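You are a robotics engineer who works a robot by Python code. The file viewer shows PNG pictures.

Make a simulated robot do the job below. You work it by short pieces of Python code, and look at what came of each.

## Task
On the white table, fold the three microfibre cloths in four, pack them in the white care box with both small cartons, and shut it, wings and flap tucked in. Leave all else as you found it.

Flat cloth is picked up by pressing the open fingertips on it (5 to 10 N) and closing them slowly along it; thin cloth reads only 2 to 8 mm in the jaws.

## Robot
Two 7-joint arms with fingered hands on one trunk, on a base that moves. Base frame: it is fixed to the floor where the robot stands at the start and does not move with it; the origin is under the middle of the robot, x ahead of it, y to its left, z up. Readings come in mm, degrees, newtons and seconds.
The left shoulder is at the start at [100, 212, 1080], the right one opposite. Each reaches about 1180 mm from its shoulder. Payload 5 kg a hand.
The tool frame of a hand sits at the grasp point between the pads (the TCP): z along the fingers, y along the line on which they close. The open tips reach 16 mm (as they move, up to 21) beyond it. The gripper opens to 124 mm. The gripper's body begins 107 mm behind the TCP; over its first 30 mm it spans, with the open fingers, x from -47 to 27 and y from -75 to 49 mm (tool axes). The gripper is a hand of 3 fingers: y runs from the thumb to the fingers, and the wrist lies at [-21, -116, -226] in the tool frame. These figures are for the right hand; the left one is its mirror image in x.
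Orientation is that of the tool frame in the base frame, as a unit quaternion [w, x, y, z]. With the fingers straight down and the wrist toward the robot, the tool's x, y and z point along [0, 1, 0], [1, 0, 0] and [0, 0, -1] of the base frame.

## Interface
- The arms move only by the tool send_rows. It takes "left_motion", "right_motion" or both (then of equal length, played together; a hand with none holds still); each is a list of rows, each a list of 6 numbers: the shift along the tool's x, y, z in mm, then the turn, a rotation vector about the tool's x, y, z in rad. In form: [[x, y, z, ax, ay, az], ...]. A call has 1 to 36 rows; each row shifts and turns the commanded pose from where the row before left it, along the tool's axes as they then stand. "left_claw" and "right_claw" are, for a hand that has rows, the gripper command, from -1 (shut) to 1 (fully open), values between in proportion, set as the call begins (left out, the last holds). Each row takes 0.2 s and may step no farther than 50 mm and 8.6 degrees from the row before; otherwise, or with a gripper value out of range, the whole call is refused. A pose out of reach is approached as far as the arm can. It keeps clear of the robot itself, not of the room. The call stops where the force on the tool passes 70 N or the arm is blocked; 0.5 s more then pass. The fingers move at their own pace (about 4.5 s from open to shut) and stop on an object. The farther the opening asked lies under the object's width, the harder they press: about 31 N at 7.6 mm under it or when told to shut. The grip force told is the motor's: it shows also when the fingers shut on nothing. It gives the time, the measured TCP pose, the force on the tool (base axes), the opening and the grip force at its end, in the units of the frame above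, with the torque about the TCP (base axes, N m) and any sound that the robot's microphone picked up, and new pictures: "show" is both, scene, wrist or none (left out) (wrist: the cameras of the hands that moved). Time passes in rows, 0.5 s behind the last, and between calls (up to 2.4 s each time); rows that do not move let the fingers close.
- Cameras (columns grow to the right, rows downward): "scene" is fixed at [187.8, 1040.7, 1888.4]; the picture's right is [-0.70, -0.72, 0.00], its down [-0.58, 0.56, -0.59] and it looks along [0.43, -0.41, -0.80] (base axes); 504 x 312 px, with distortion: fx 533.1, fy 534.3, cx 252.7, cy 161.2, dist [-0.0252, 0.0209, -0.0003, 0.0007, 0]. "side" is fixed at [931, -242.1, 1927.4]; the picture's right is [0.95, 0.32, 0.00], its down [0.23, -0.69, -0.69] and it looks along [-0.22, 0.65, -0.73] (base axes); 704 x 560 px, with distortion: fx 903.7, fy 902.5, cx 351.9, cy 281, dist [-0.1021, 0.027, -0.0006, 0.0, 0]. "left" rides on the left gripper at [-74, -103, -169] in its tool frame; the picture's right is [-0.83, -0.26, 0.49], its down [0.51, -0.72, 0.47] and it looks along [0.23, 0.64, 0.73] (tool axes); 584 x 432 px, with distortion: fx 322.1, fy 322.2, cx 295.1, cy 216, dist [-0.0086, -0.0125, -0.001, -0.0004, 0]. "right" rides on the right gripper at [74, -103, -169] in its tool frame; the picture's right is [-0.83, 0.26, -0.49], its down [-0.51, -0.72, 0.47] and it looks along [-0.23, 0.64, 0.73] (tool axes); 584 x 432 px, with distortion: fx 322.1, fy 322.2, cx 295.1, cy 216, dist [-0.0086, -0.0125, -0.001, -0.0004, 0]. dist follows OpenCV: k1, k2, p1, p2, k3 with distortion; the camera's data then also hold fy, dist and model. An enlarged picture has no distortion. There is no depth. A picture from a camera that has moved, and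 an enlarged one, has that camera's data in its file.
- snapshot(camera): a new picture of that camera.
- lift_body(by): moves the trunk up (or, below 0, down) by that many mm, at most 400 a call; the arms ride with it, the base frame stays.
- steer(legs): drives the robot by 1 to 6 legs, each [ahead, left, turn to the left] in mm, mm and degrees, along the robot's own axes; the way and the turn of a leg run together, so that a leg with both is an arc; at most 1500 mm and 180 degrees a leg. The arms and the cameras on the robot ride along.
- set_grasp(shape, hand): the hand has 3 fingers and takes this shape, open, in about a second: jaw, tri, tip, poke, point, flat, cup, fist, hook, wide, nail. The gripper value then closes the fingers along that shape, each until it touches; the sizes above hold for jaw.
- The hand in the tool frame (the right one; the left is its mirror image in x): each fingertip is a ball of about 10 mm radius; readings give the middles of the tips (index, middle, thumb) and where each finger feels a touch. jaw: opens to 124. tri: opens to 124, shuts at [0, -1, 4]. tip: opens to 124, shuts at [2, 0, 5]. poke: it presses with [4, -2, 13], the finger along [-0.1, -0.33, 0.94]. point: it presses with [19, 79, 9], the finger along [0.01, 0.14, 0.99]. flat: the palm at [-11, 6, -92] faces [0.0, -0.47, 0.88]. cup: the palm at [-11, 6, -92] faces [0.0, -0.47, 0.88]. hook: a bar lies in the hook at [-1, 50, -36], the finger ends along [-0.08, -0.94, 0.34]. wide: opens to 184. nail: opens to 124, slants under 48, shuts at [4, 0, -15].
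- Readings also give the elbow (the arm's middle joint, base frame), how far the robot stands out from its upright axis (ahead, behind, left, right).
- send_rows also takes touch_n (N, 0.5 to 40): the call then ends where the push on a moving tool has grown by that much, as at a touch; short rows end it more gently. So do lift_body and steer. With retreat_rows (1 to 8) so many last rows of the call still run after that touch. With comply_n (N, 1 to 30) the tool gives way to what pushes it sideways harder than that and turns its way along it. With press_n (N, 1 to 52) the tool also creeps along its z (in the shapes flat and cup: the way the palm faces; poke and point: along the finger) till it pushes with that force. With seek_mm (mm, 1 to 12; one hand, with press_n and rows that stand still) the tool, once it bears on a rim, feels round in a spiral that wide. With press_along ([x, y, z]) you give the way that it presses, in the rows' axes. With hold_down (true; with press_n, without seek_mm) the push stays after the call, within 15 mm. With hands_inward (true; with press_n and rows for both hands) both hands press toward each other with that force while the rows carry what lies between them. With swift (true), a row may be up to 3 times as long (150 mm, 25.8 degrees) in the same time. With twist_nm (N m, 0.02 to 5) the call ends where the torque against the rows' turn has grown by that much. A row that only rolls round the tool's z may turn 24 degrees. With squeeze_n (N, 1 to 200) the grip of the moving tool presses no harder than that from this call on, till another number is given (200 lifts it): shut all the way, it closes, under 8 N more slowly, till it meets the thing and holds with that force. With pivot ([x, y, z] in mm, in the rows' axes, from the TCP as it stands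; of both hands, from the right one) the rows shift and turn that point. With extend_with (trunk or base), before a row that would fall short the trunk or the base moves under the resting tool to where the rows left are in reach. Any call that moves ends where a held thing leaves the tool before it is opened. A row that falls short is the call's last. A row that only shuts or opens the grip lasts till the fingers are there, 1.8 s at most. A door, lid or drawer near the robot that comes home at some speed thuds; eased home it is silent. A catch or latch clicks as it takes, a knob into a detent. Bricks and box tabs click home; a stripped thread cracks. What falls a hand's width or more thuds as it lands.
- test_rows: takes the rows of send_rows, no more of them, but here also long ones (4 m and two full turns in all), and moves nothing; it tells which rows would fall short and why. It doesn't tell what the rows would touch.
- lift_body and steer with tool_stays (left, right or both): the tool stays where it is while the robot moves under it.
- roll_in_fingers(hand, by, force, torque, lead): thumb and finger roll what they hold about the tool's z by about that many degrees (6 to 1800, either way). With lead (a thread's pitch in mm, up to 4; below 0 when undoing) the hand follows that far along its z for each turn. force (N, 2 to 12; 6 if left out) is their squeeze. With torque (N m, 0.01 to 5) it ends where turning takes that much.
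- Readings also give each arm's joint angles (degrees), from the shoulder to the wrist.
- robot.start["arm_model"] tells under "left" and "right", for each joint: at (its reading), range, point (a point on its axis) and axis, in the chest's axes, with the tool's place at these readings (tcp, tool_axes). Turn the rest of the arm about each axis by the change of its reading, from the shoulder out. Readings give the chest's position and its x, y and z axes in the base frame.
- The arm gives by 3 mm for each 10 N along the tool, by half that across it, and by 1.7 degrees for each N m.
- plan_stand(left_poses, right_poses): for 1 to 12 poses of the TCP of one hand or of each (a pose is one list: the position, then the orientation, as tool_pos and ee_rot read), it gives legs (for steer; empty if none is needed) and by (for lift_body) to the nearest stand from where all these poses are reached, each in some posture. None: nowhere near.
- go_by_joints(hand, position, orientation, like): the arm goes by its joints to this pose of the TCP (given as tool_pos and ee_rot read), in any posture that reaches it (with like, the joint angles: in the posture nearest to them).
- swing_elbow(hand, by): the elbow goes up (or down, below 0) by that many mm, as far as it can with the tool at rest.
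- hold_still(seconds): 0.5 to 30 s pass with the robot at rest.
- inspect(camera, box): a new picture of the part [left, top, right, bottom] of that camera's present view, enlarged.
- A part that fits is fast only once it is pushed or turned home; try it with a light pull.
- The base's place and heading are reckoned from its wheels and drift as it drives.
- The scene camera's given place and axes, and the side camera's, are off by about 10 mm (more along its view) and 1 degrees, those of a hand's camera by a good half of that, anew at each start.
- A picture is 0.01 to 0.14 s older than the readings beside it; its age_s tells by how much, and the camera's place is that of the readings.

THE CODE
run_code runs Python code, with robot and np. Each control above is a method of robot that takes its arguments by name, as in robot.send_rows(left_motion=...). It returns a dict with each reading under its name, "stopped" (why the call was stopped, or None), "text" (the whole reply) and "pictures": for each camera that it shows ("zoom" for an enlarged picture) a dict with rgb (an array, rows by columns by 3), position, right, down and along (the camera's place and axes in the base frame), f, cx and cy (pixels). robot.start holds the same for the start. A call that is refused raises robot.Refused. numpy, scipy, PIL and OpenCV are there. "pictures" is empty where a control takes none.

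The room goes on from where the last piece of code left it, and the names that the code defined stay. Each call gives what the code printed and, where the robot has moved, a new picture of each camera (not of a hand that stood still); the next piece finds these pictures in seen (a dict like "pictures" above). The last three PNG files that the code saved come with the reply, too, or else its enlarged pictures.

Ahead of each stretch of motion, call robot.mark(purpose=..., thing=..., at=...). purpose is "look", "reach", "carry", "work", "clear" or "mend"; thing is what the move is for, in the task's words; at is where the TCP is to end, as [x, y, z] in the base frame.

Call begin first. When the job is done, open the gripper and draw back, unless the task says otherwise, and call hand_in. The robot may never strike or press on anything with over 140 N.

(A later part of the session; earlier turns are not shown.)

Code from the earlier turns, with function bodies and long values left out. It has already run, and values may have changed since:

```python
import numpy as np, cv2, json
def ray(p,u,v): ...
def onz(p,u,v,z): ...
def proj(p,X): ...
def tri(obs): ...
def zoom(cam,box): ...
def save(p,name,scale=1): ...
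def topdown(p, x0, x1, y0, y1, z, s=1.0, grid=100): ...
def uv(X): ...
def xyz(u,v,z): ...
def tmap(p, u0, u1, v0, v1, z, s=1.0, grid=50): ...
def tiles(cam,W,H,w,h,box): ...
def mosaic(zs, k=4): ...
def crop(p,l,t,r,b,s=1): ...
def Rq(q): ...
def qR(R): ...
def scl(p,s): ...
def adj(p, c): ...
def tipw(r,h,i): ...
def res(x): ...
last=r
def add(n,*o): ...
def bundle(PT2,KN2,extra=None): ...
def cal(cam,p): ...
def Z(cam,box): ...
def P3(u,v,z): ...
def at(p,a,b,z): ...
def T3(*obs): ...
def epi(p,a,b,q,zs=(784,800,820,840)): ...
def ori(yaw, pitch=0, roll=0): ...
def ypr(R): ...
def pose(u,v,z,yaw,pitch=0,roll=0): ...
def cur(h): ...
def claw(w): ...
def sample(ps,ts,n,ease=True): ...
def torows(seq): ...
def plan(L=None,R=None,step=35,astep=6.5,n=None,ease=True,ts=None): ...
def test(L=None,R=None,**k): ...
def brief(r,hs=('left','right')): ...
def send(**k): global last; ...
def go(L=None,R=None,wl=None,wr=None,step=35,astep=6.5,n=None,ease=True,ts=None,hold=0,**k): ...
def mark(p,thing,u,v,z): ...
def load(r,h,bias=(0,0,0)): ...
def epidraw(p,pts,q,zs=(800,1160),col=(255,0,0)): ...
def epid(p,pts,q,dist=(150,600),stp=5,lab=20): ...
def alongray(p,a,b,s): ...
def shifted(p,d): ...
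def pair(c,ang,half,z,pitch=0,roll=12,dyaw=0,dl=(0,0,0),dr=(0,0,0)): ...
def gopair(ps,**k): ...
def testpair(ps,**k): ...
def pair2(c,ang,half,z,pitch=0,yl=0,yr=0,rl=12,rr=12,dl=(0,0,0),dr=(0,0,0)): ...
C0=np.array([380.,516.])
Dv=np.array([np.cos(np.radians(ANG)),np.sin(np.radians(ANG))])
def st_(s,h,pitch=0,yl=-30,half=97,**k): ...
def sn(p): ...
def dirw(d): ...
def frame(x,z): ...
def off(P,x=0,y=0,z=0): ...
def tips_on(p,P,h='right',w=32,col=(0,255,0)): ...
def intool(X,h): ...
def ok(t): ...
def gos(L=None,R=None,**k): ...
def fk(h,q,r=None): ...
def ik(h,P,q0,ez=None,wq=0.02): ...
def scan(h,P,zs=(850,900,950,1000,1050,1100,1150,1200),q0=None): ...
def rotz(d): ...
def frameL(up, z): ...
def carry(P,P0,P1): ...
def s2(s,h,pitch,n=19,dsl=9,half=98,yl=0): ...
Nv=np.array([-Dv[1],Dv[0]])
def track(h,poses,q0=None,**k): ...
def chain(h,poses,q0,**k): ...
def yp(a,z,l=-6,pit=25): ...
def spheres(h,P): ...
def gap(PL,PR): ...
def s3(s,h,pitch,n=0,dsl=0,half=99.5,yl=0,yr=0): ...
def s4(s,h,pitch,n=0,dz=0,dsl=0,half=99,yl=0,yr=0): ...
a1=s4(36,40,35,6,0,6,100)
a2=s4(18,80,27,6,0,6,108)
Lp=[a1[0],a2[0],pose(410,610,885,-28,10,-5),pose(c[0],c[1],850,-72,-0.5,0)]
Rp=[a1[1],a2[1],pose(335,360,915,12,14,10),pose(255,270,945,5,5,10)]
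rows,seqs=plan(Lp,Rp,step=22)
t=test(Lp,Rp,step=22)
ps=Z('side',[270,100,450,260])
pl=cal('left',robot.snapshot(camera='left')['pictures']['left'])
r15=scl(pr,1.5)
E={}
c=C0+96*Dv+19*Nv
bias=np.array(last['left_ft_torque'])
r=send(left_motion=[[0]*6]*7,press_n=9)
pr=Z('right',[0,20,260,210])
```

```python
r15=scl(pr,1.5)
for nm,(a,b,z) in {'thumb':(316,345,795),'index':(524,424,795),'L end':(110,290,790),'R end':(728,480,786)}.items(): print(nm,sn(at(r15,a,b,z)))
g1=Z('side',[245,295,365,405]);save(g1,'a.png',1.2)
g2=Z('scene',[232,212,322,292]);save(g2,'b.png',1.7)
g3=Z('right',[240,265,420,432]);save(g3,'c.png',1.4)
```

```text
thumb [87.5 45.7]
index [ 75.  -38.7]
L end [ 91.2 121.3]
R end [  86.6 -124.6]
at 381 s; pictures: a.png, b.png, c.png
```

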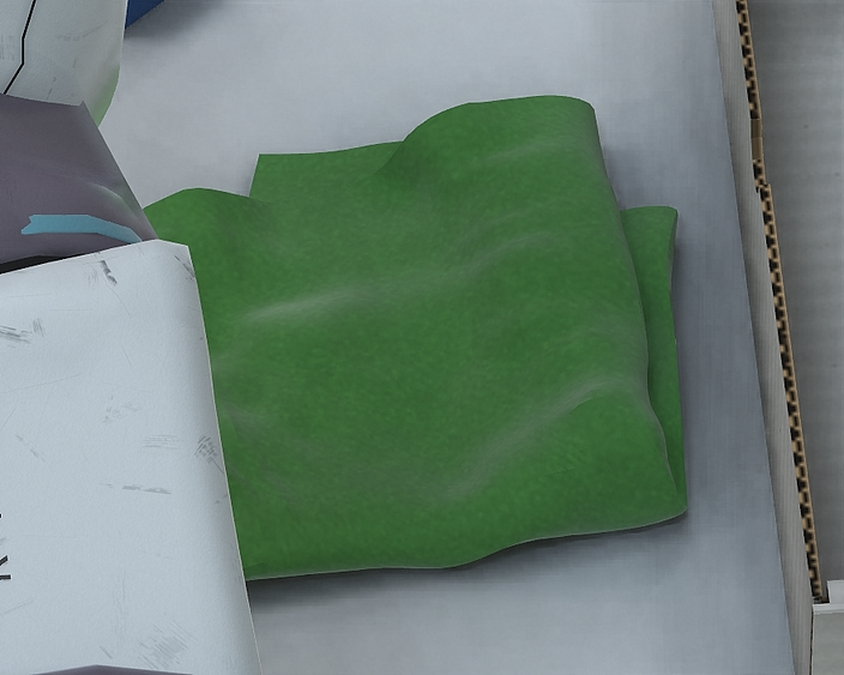

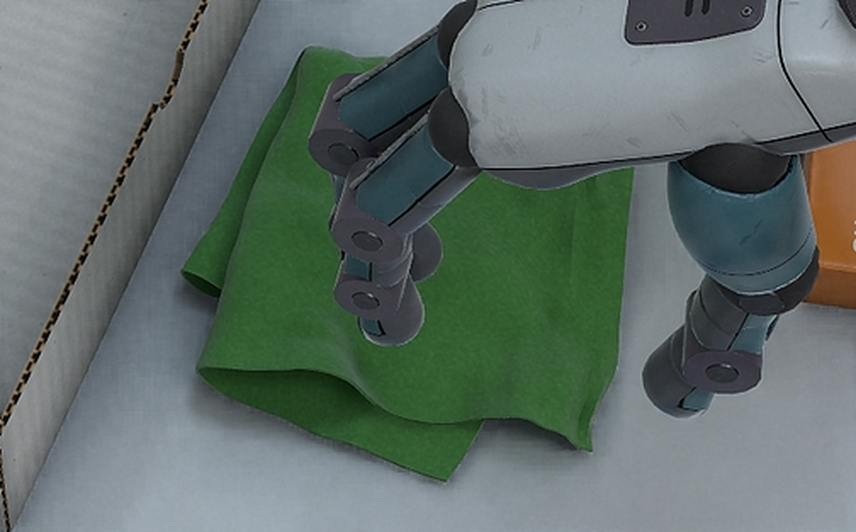

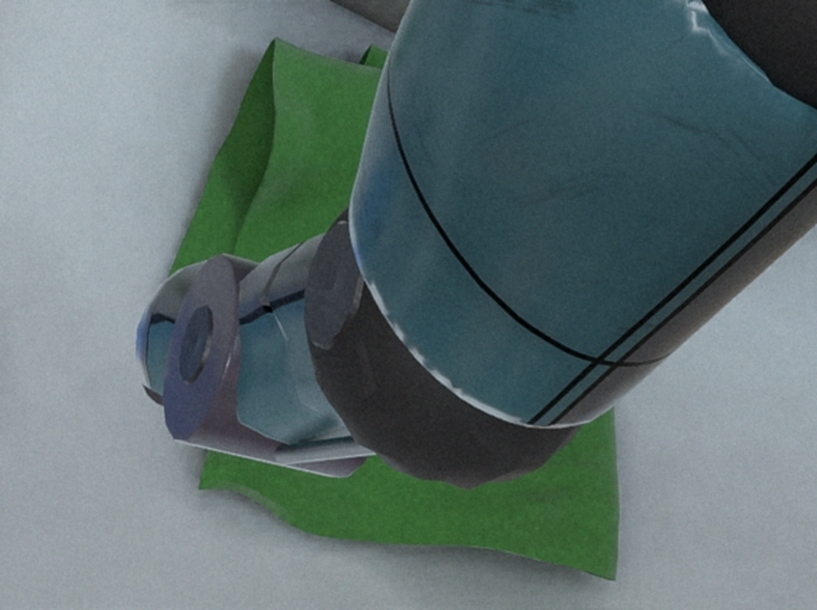

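```python
mark('work','grey cloth',c[0],c[1],794)
r=send(left_motion=[[0]*6]*14,left_claw=-1,press_n=10)
print(r['left_fingertips'])
pr=Z('right',[0,20,260,210]);save(pr,'b.png',1.5)
```

```text
t 386.8 stopped None
left uvz [466.2 563.2 793.1] ypr [-73.1  -0.6   0.1] F [0.5, -0.2, 10.0] w 0.0 g 31.2 elb [  23.  588. 1066.] q [97, 38, -64, 45, 106, -81, -85]
  > left_mean force: [0.66, -0.32, 10.01]
  > right_mean force: [0.25, -0.41, 0.08]
  > left joints allow a turn about the tool's z of: [20.0, -240.0]
[[-9.9, 2.6, 5.3], [13.0, 0.1, 2.5], [0.5, -14.7, 3.6]]
at 387 s; pictures: scene, left, side, b.png
```

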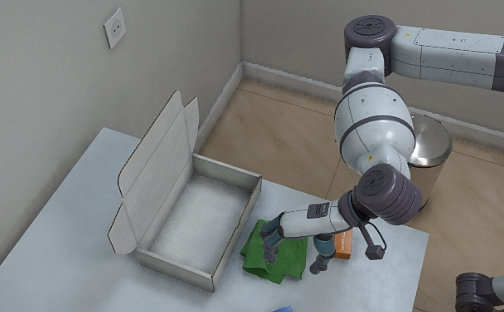

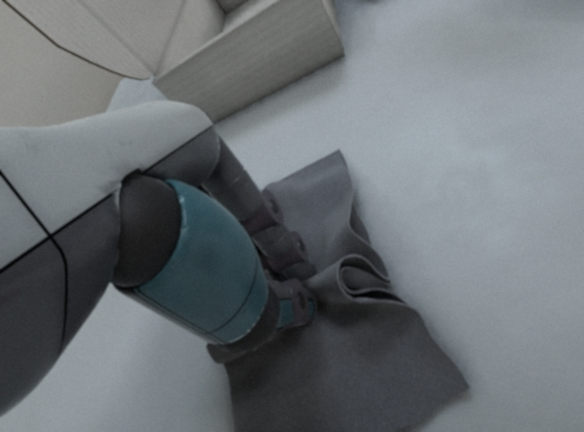

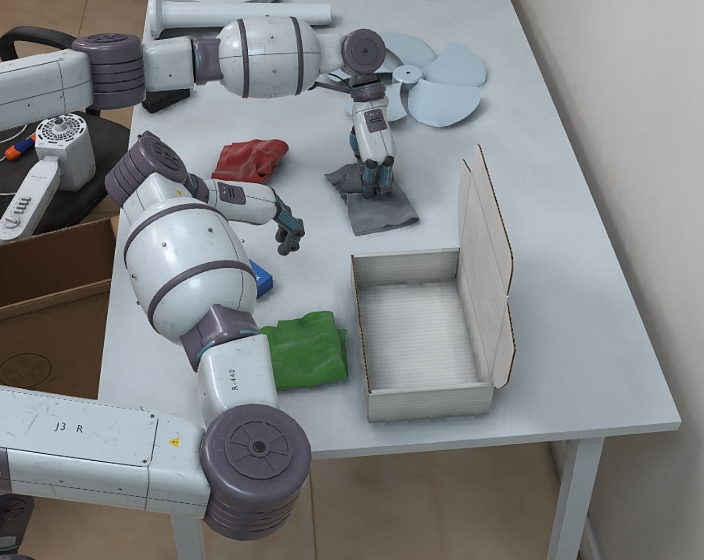

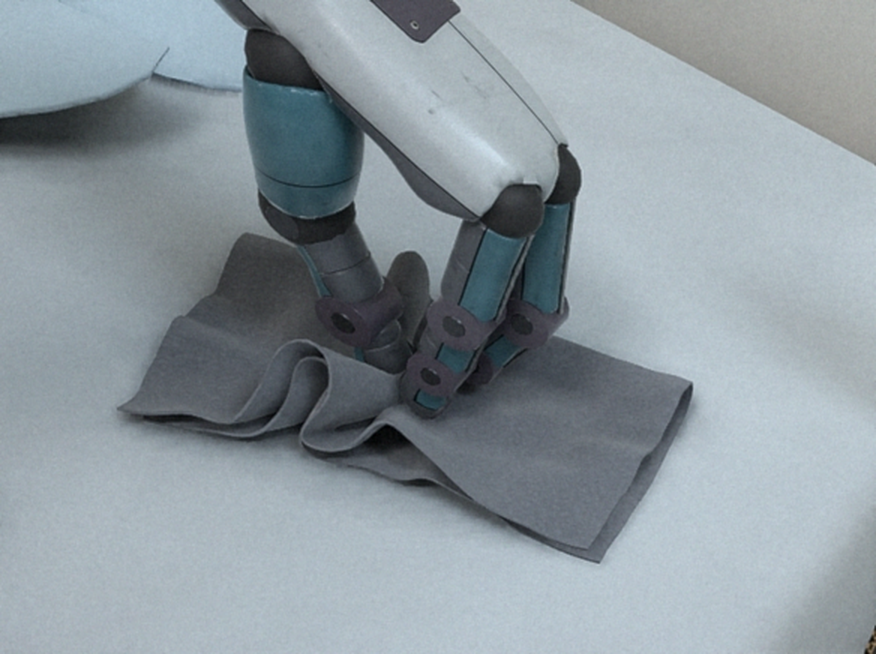

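```python
mark('carry','grey cloth',105,465,811)
r=gos(L=[pose(462,565,925,-73.3,0,0)],step=14,hold=2)
print(r['left_fingertips'])
pr=Z('right',[0,0,260,190]);save(pr,'b.png',1.5)
ps=Z('side',[300,70,450,240]); save(ps,'a.png')
pl=Z('left',[170,190,480,432]);save(pl,'c.png',1.5)
```

```text
13 rows: every row is in reach
left fingertips at the last pose, as now bent (base frame): [[531.0, 991.0, 914.0], [546.0, 1007.0, 916.0], [527.0, 1010.0, 915.0]]
t 389.9 stopped None
left uvz [461.5 565.9 919.4] ypr [-73.4   0.    0.1] F [-0.2, -0.1, -0.4] w 0.0 g 31.3 elb [  12.  612. 1114.] q [104, 42, -62, 52, 106, -87, -77]
  > left_mean force: [-0.25, -0.17, -0.22]
  > right_mean force: [0.39, -0.45, 0.03]
  > left joints allow a turn about the tool's z of: [40.0, -250.0]
[[-9.9, 2.6, 5.3], [13.0, 0.1, 2.5], [-1.0, -15.2, 4.6]]
at 391 s; pictures: scene, left, side, b.png, a.png, c.png
```

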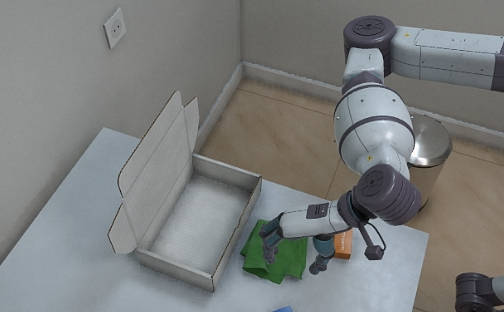

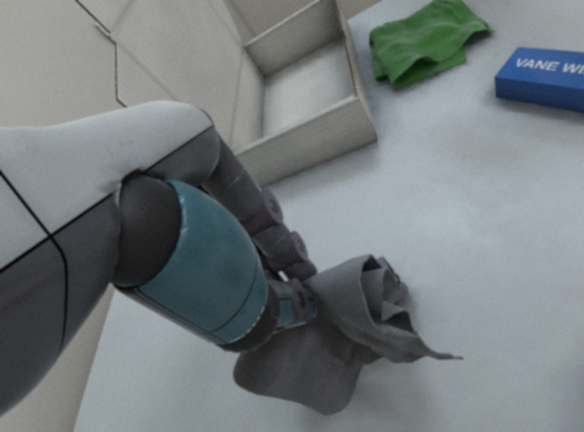

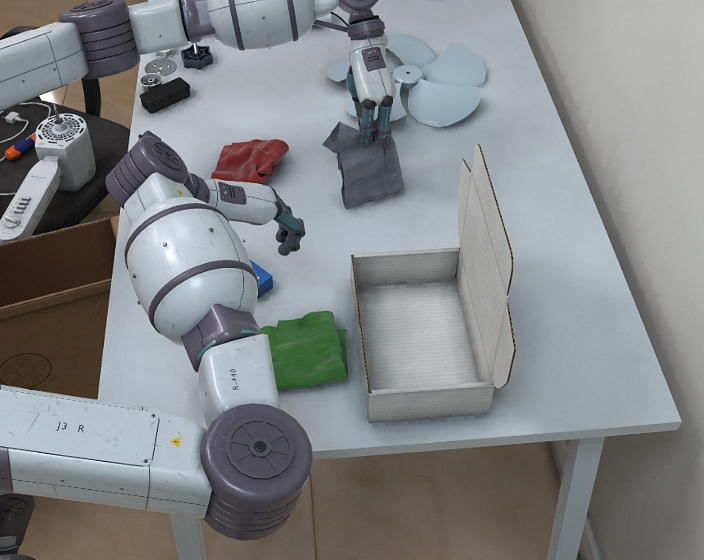

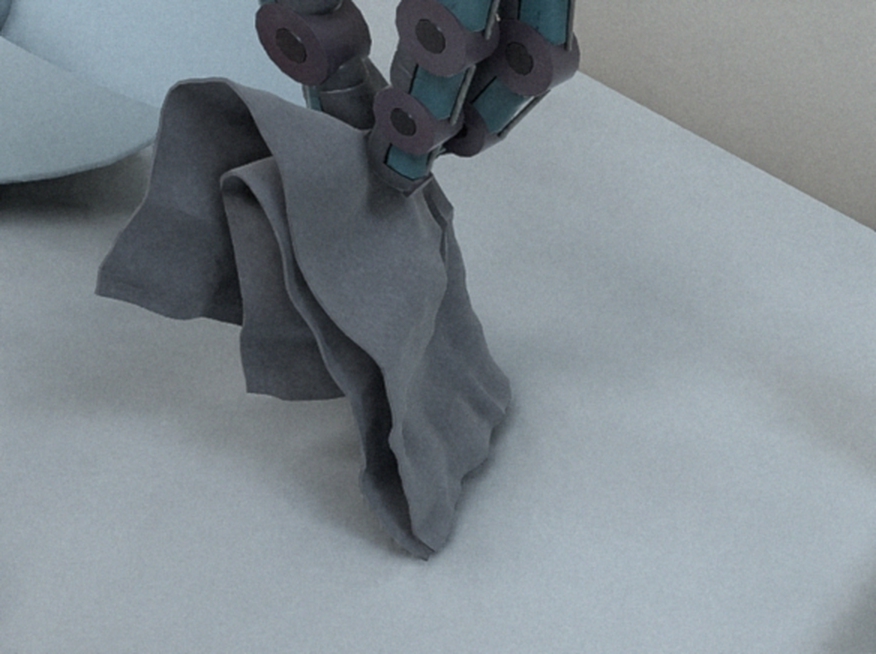

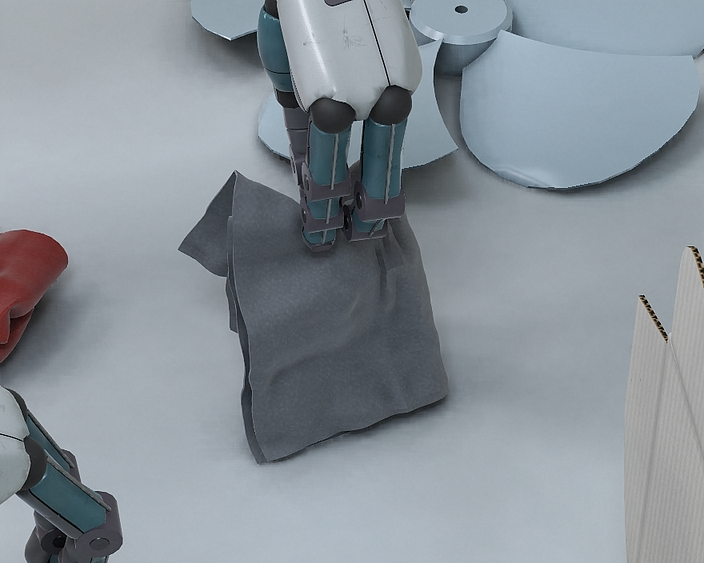

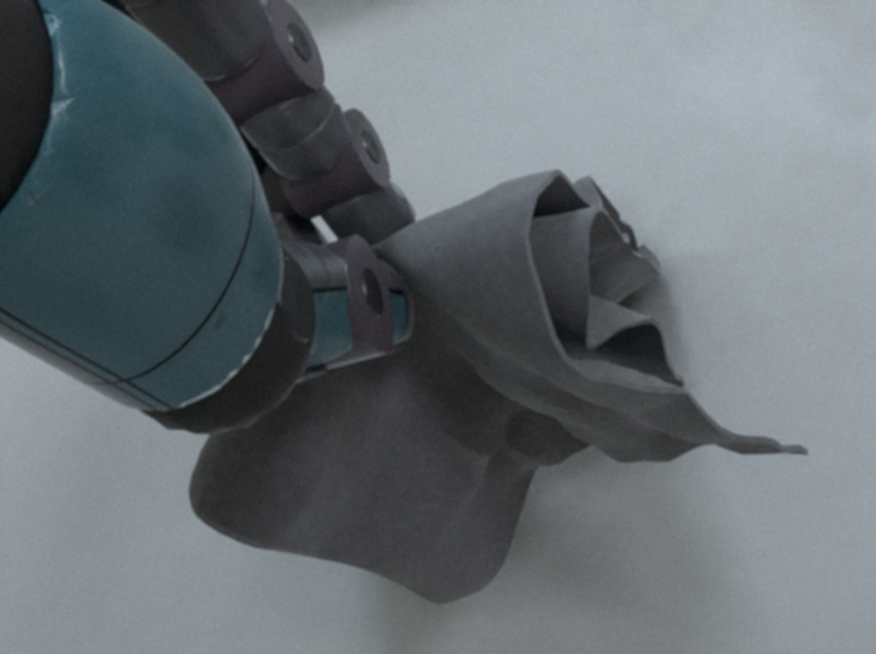

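```python
r15=scl(pr,1.5);l15=scl(pl,1.5);T=uv(cur('left')[0])
for nm,o in {'f corner':((r15,428,558),(ps,262,463)),'f crease':((r15,505,420),(ps,447,395)),'t outer':((r15,96,293),(ps,178,249),(l15,805,450)),'t inner':((r15,246,392),(ps,232,330),(l15,682,382)),'ridge outer':((r15,215,80),(ps,236,171),(l15,555,172)),'ridge inner':((r15,232,176),(l15,597,210)),'thumb':((r15,345,120),(l15,365,305))}.items():
    X,e=T3(*o);print(nm,X,e,intool(X,'left'))
```

```text
f corner [420.9 517.8 779.8] [2.0, 2.0] [-52.8  34.4 139.5]
f crease [531.2 561.3 775.2] [9.3, 9.3] [ 65.3  24.1 144.4]
t outer [381.7 608.6 863.9] [4.8, 2.0, 4.0] [-64.4 -63.8  55.4]
t inner [409.5 583.7 825.2] [2.9, 0.7, 3.2] [-44.9 -31.9  94.1]
ridge outer [407.4 572.  941.4] [2.6, 6.2, 5.0] [-50.1 -21.3 -22.2]
ridge inner [403.3 567.7 913.4] [1.6, 1.6] [-55.2 -18.3   5.9]
thumb [461.2 577.2 912.4] [2.5, 2.5] [  2.9 -10.9   7. ]
at 391 s; pictures: none, as the robot has not moved
```

```python
Lp=[pose(420,565,950,-77,0,0),pose(250,585,965,-85,0,0),pose(120,622,950,-90,-5,0)]
Rp=[pose(275,250,940,4,6,7),pose(305,215,925,2,7,3),pose(330,185,905,0,8,0)]
La=[pose(106,605,918,-90,-20,0),pose(106,560,892,-90,-34,0),pose(106,505,856,-90,-40,0),pose(106,452,823,-90,-40,0)]
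rows,seqs=plan(Lp,Rp,step=28);print(min(round(gap(a,b)) for a,b in zip(seqs['left'],seqs['right'])),gap(La[-1],Rp[-1]))
t=test(Lp+La,step=40)
track('left',Lp+La,step=49,astep=8,ease=False)
```

```text
248 54.547221074016875
22 rows: every row is in reach
left fingertips at the last pose, as now bent (base frame): [[249.0, 747.0, 818.0], [268.0, 757.0, 821.0], [251.0, 763.0, 830.0]]
[431. 565. 946.] [103, 46, -62, 60, 108, -89, -75] 0.0 [ -14.  635. 1120.]
[396. 566. 954.] [102, 51, -61, 67, 110, -90, -75] 0.0 [ -45.  655. 1119.]
[357. 569. 959.] [100, 55, -60, 73, 111, -90, -74] 0.0 [ -80.  674. 1120.]
[317. 573. 963.] [99, 60, -60, 80, 113, -90, -74] 0.0 [-116.  691. 1123.]
[277. 579. 965.] [97, 65, -59, 85, 115, -90, -75] 0.0 [-153.  704. 1129.]
[238. 588. 965.] [95, 69, -59, 89, 117, -90, -77] 0.0 [-189.  715. 1137.]
[192. 602. 962.] [93, 75, -59, 94, 118, -89, -79] 0.0 [-233.  724. 1151.]
[149. 617. 958.] [91, 81, -59, 99, 119, -89, -82] 0.0 [-276.  728. 1167.]
[122. 623. 951.] [90, 84, -60, 102, 119, -88, -84] 0.0 [-300.  729. 1178.]
[115. 618. 941.] [90, 84, -61, 106, 114, -86, -81] 0.0 [-306.  729. 1180.]
[109. 610. 926.] [90, 85, -61, 110, 107, -85, -77] 0.0 [-307.  729. 1180.]
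[105. 598. 913.] [89, 84, -62, 115, 99, -84, -72] 0.0 [-303.  729. 1176.]
[105. 578. 902.] [89, 82, -63, 120, 92, -86, -64] 0.0 [-286.  728. 1166.]
[106. 552. 887.] [89, 79, -65, 124, 84, -88, -57] 0.0 [-264.  726. 1151.]
[106. 519. 865.] [88, 75, -67, 127, 78, -90, -51] 0.0 [-236.  721. 1131.]
[106. 485. 844.] [87, 71, -69, 128, 73, -91, -45] 0.0 [-211.  714. 1111.]
[106. 452. 823.] [86, 67, -70, 129, 71, -91, -41] 0.0 [-189.  706. 1091.]
at 391 s; pictures: scene, side
```

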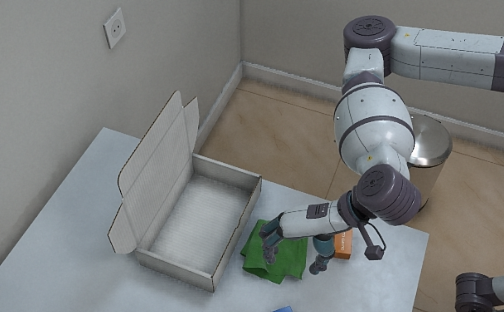

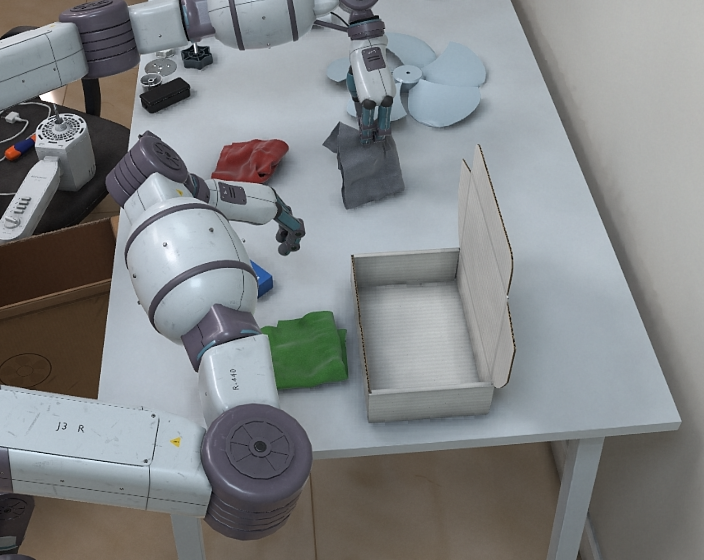

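```python
Lp=[pose(420,565,950,-77,0,0),pose(250,590,965,-85,0,0),pose(115,640,945,-90,-10,0)]
r=gos(Lp,Rp,step=28,wr=50)
mark('work','grey cloth',106,500,815)
r=gos(L=[pose(106,615,912,-90,-25,0),pose(106,575,898,-90,-36,0),pose(106,535,886,-90,-40,0)],step=14,astep=5)
pl=cal('left',robot.snapshot(camera='left')['pictures']['left']); save(pl,'c.png',1.6)
ps=Z('side',[110,90,270,250]); save(ps,'a.png')
```

```text
18 rows: every row is in reach
left fingertips at the last pose, as now bent (base frame): [[182.0, 921.0, 939.0], [201.0, 932.0, 942.0], [182.0, 940.0, 943.0]]
right fingertips at the last pose, as now bent (base frame): [[606.0, 623.0, 905.0], [616.0, 600.0, 905.0], [531.0, 580.0, 895.0]]
t 394.9 stopped None
left uvz [114.7 639.5 944.4] ypr [-89.9  -9.5   0. ] F [-0.3, 0.2, -0.1] w 0.0 g 31.1 elb [-307.  729. 1180.] q [89, 84, -59, 103, 115, -88, -84]
right uvz [329.9 185.3 904.4] ypr [0.1 7.8 0.2] F [-0.3, -0.3, 0.2] w 50.2 g 0.0 elb [ 247. -275. 1096.] q [105, 28, -87, 120, 32, -101, 97]
  > left joints allow a turn about the tool's z of: [110.0, -180.0]
  > right joints allow a turn about the tool's z of: [70.0, -260.0]
12 rows: every row is in reach
left fingertips at the last pose, as now bent (base frame): [[215.0, 824.0, 880.0], [235.0, 834.0, 883.0], [217.0, 840.0, 892.0]]
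t 398.3 stopped None
left uvz [106.9 535.5 885.1] ypr [-89.9 -40.2  -0. ] F [-0.5, 1.4, 0.5] w 0.0 g 30.6 elb [-241.  722. 1139.] q [89, 75, -66, 126, 78, -92, -52]
  > left joints allow a turn about the tool's z of: [130.0, -70.0]
at 398 s; pictures: scene, right, left, side, c.png, a.png
```

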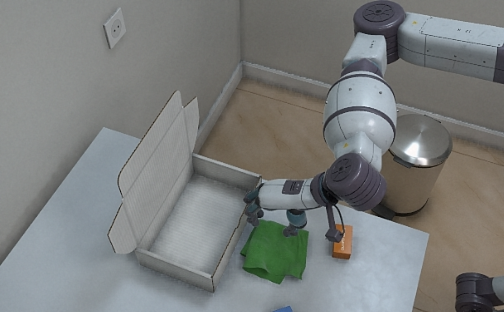

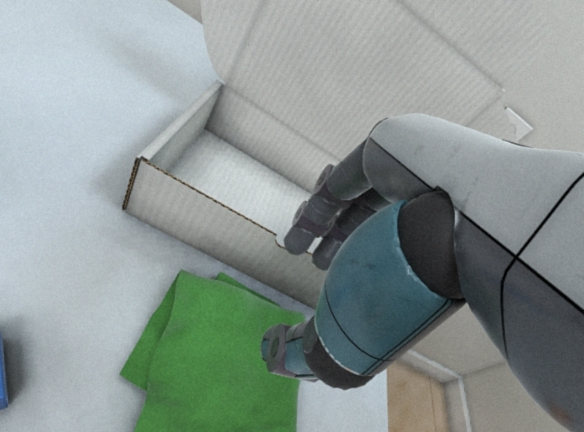

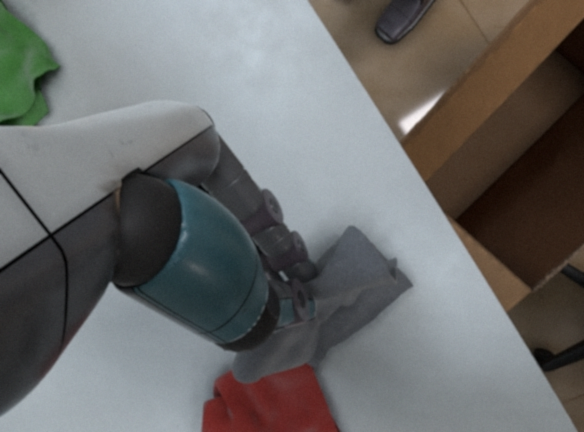

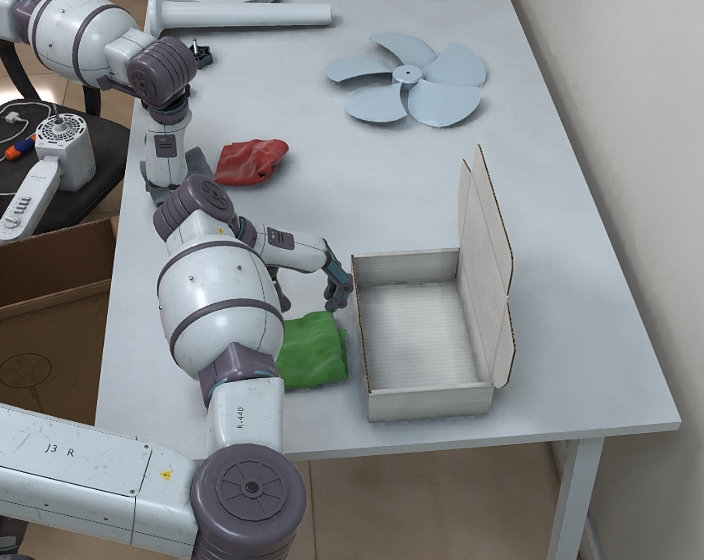

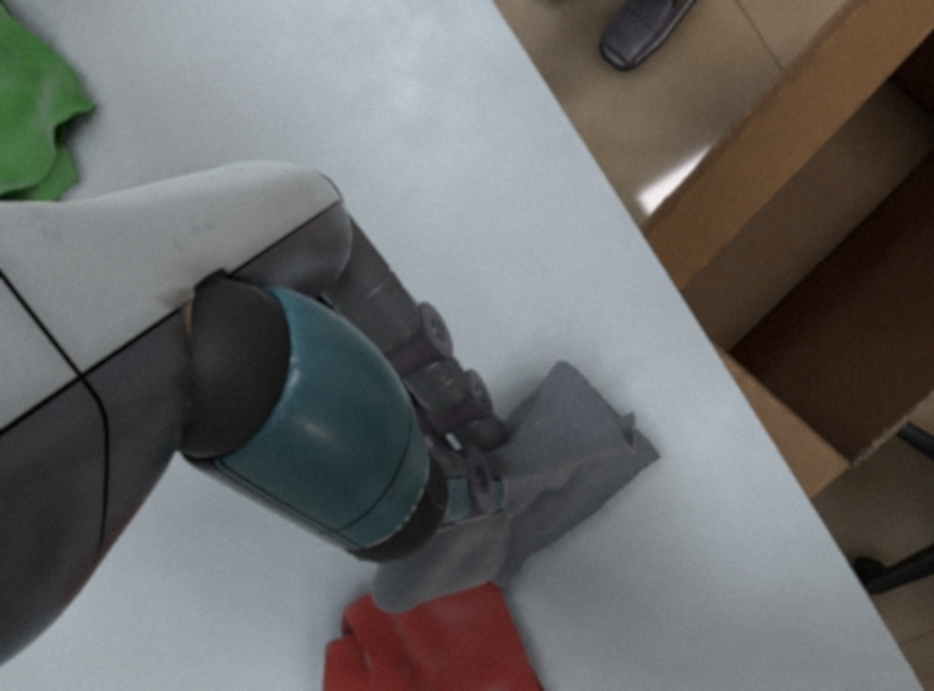

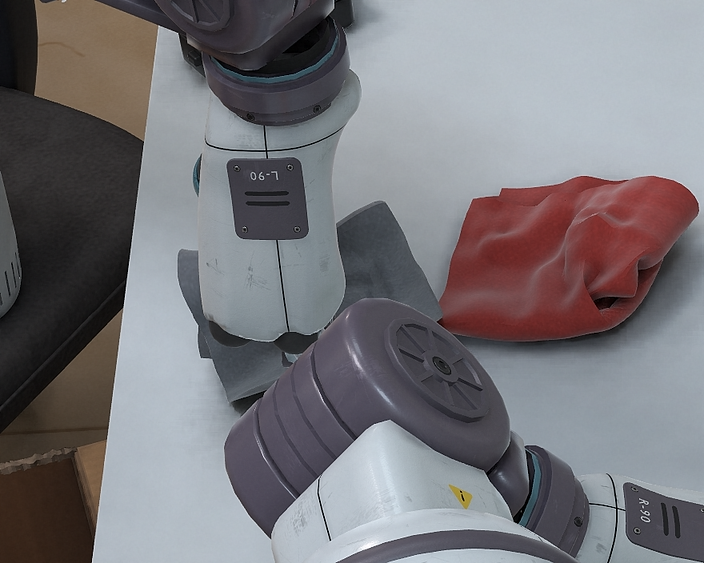

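```python
pl=Z('left',[220,205,440,400]);save(pl,'a.png',1.5)
r=gos(L=[pose(106,492,856,-90,-40,0),pose(106,452,826,-90,-40,0)],step=13,astep=5)
pl=Z('left',[190,190,500,432]);save(pl,'b.png',1.5)
```

```text
11 rows: every row is in reach
left fingertips at the last pose, as now bent (base frame): [[248.0, 748.0, 820.0], [267.0, 757.0, 824.0], [250.0, 763.0, 833.0]]
t 400.9 stopped None
left uvz [105.1 453.2 825.9] ypr [-90.3 -40.3   0.1] F [-0.8, 1.9, 0.3] w 0.0 g 31.3 elb [-189.  706. 1093.] q [86, 67, -70, 130, 71, -91, -41]
  > left joints allow a turn about the tool's z of: [130.0, -60.0]
at 401 s; pictures: scene, left, side, a.png, b.png
```

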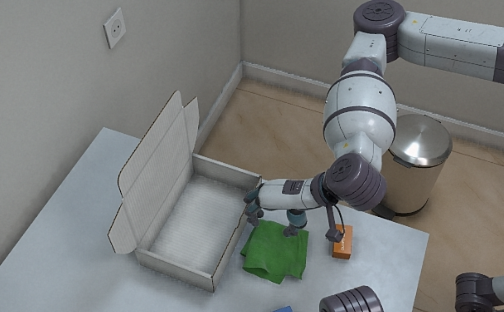

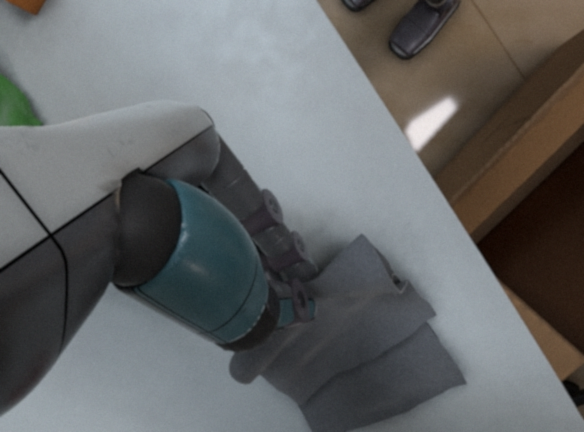

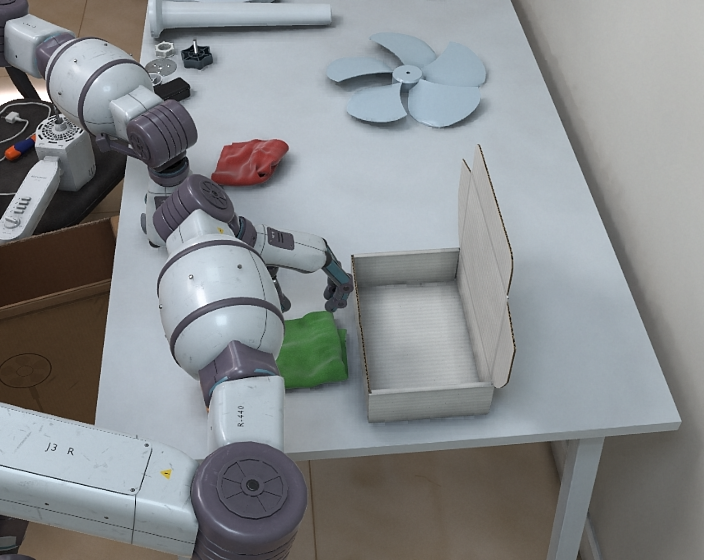

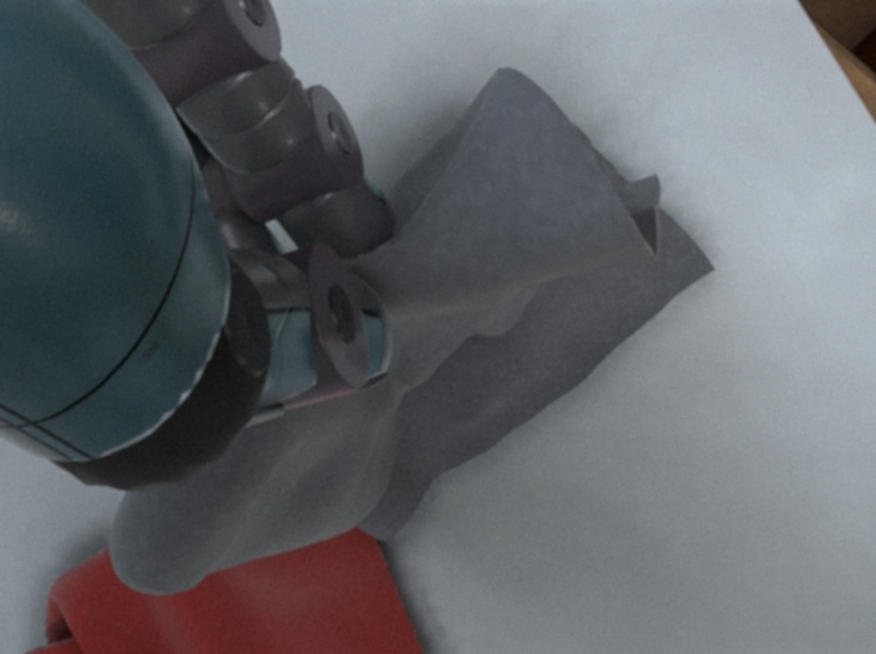

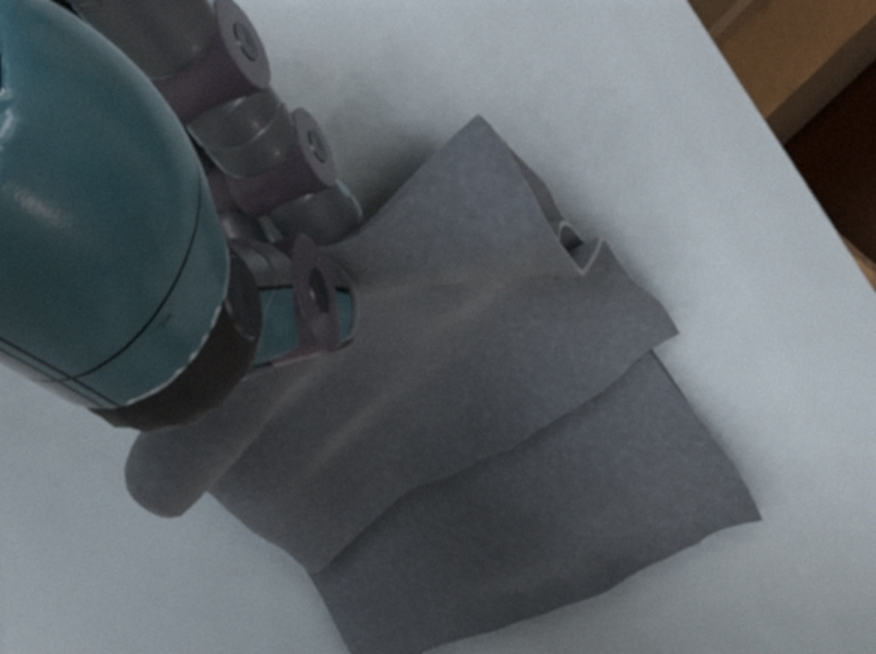

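```python
l15=scl(pl,1.5)
def ends(p,pts):
    for nm,(a,b,z) in pts.items(): print(nm,at(p,a,b,z))
ends(l15,{'top corner':(679,332,786),'bot corner':(761,519,781),'top crease end':(318,572,788),'bot end':(425,650,781)})
r=gos(L=[pose(106,470,822,-90,-42,0),pose(106,492,816,-90,-42,0)],step=8,astep=5,hold=1)
pl=Z('left',[190,190,500,432]);save(pl,'b.png',1.5)
```

```text
top corner [ 39.  530.7 786. ]
bot corner [ 46.6 587.7 781. ]
top crease end [163.  547.6 788. ]
bot end [150.3 585.6 781. ]
7 rows: every row is in reach
left fingertips at the last pose, as now bent (base frame): [[233.0, 784.0, 810.0], [252.0, 793.0, 814.0], [235.0, 798.0, 823.0]]
t 402.6 stopped None
left uvz [105.1 491.  816. ] ypr [-89.9 -41.4  -0. ] F [-1.0, 1.4, 0.6] w 0.0 g 30.7 elb [-211.  712. 1102.] q [85, 70, -70, 127, 70, -89, -45]
  > left joints allow a turn about the tool's z of: [150.0, -120.0]
at 403 s; pictures: scene, left, side, b.png
```

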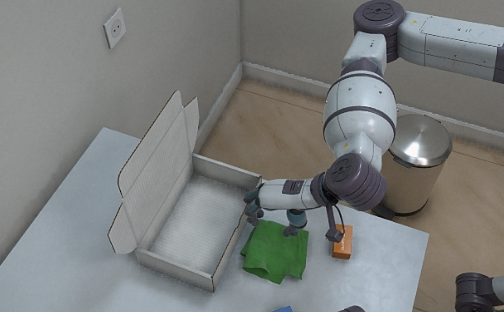

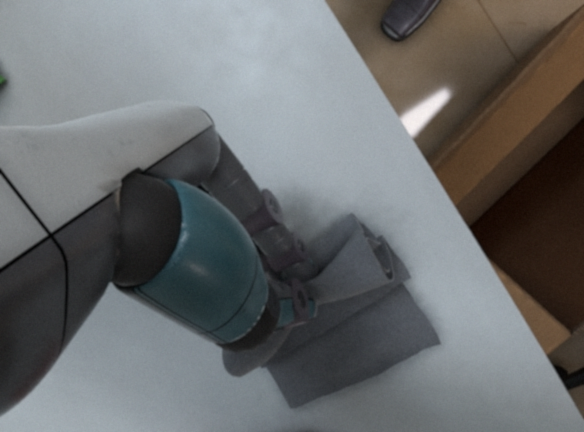

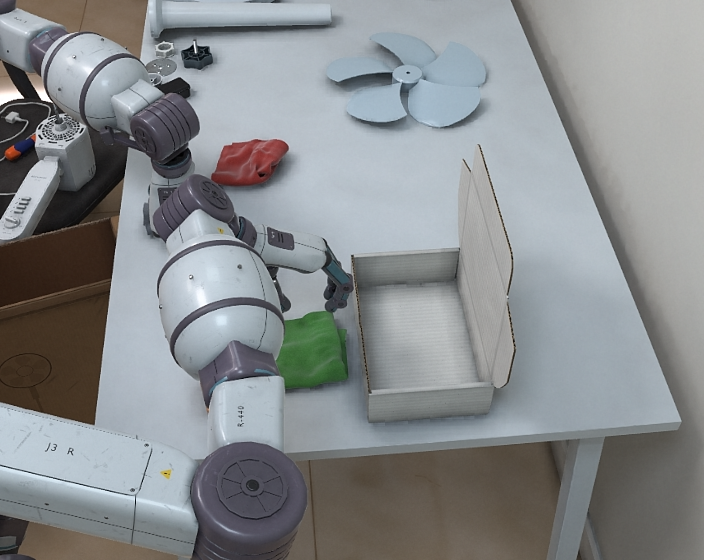

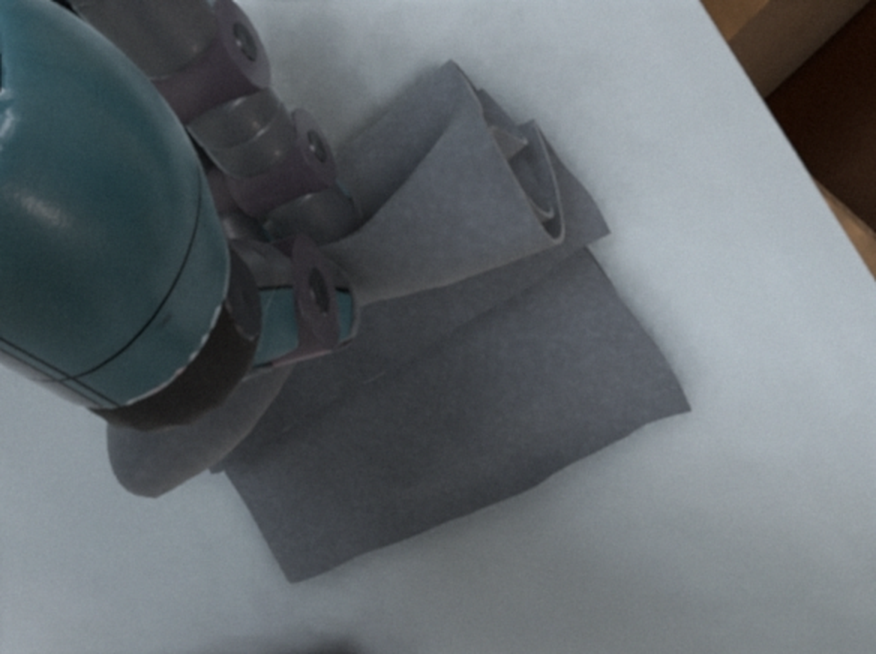

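```python
mark('mend','grey cloth',106,500,815)
r=gos(L=[pose(106,478,838,-90,-46,0),pose(106,482,866,-90,-52,0)],step=9,astep=4,hold=1)
pl=Z('left',[190,190,500,432]);save(pl,'b.png',1.5)
ps=Z('side',[110,130,240,260]); save(ps,'a.png')
```

```text
8 rows: every row is in reach
left fingertips at the last pose, as now bent (base frame): [[237.0, 776.0, 861.0], [257.0, 785.0, 864.0], [240.0, 789.0, 876.0]]
t 404.8 stopped None
left uvz [106.2 481.7 866.7] ypr [-89.5 -52.4   0.4] F [-1.0, 1.7, 0.5] w 0.0 g 31.3 elb [-170.  702. 1096.] q [89, 65, -71, 131, 65, -103, -39]
  > left joints allow a turn about the tool's z of: [110.0, -50.0]
at 405 s; pictures: scene, left, side, b.png, a.png
```

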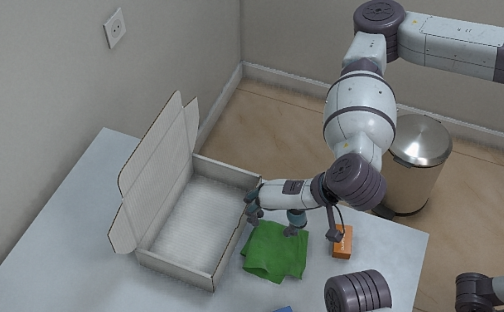

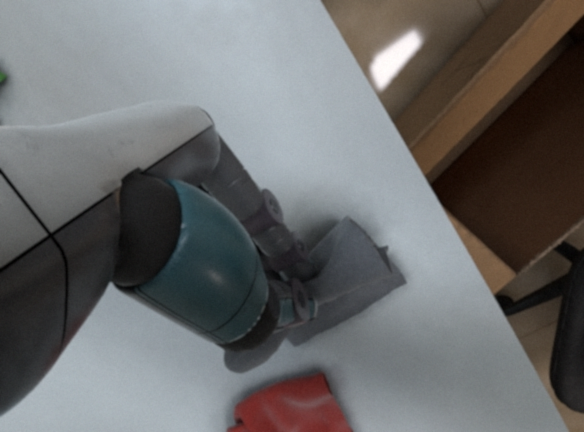

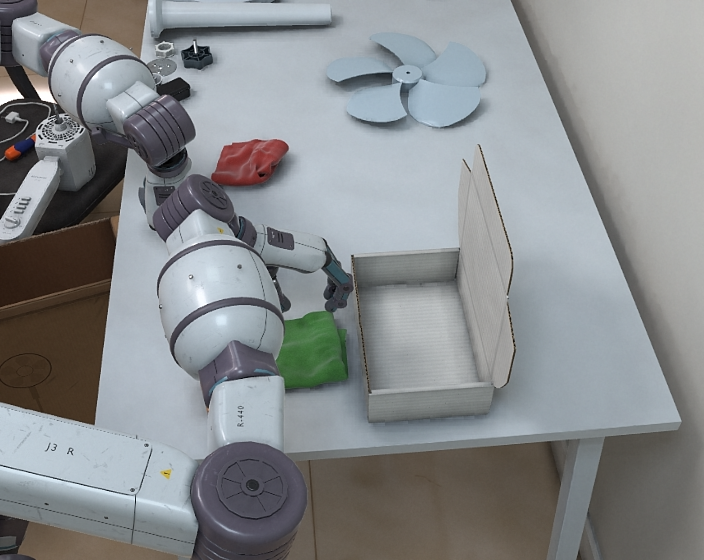

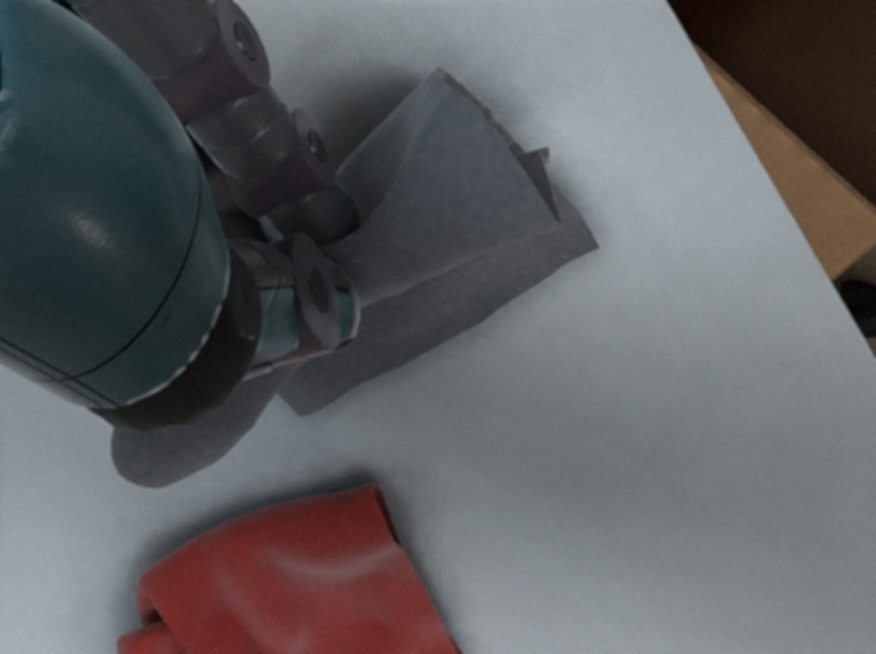

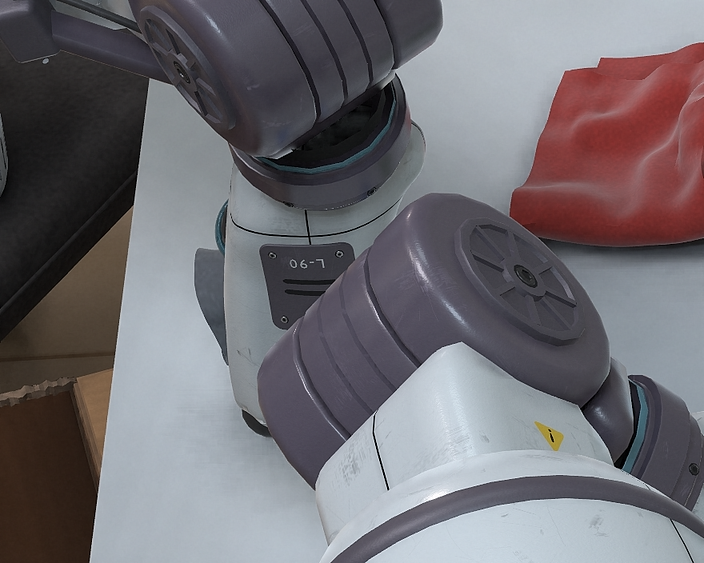

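```python
l15=scl(pl,1.5)
print(T3((l15,560,220),(ps,196,252)),T3((l15,548,148),(ps,196,300)))
ends(l15,{'bot corner':(598,246,781),'bot end':(300,416,781)})
print(uv(pl['position']))
pz=Z('left',[320,200,420,300]);save(pz,'a.png',1.5)
pz=Z('side',[130,170,175,240]);save(pz,'b.png',1.2)
```

```text
(array([ 49.5, 506.1, 873.6]), [1.1, 1.1]) (array([ 45.5, 499.5, 853.1]), [2.2, 2.2])
bot corner [ 49.3 569.7 781. ]
bot end [174.5 577.2 781. ]
[  35.7  412.9 1047.1]
at 405 s; pictures: a.png, b.png
```

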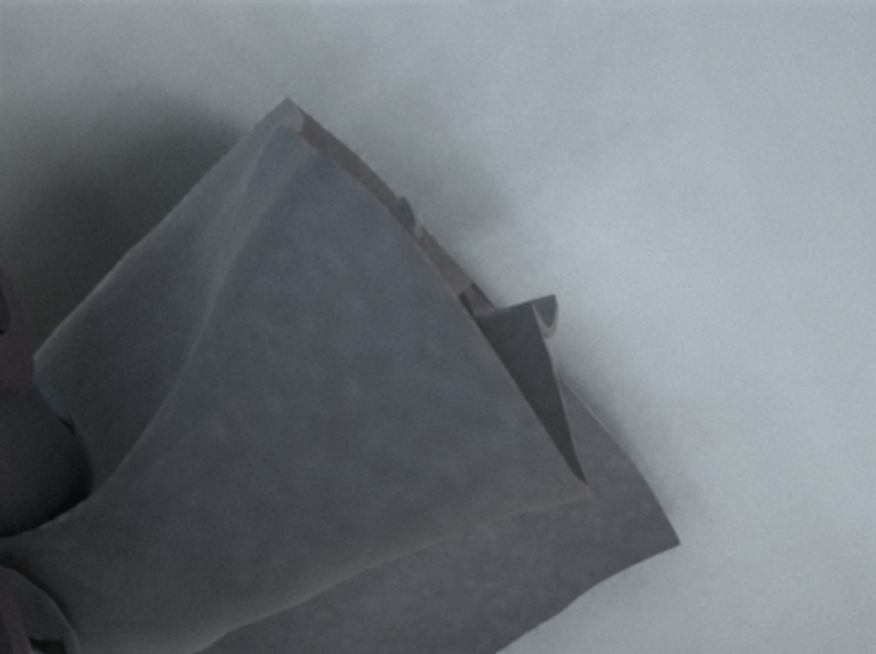

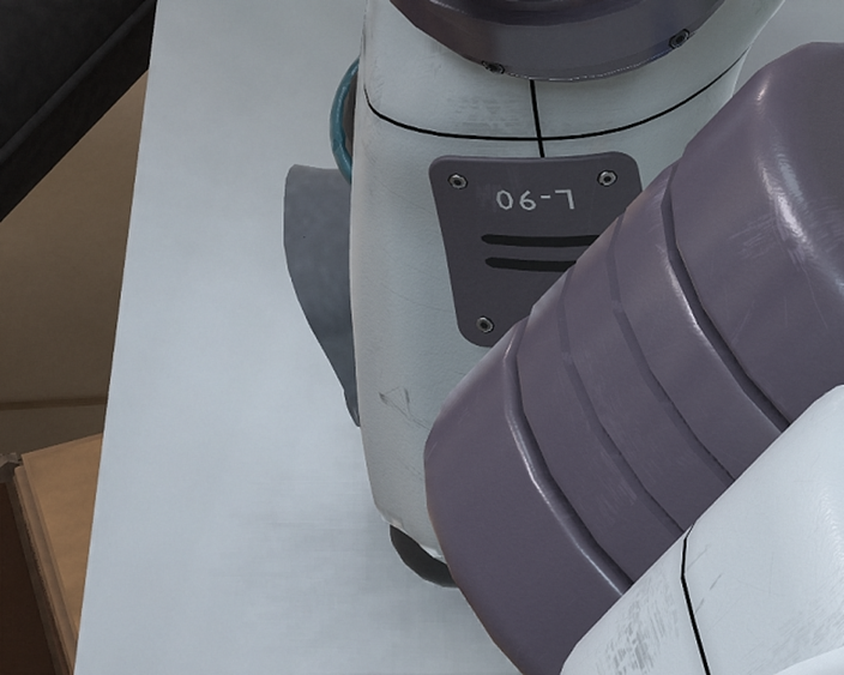

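```python
import inspect as _i
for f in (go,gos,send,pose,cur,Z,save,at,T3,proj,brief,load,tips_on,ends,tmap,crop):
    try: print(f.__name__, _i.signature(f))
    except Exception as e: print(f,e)
ps={c:robot.snapshot(camera=c)['pictures'][c] for c in ('scene','side','left','right')}
save(ps['scene'],'a_scene',2); save(ps['left'],'a_left',1.5); save(ps['right'],'a_right',1.5)
print(last['text'])
```

```text
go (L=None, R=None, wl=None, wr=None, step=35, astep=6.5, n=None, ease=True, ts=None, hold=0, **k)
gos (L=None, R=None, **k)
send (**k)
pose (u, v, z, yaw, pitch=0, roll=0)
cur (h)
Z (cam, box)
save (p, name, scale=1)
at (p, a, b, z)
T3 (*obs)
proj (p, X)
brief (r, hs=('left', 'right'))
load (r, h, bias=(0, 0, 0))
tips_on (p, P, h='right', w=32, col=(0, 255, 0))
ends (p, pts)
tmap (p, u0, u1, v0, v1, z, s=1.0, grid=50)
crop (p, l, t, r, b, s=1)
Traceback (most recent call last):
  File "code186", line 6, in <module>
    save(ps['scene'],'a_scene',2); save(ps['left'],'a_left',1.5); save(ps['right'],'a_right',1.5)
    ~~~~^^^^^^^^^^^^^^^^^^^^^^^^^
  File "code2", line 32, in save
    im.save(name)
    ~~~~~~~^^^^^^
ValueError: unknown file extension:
at 405 s; pictures: none, as the robot has not moved
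```

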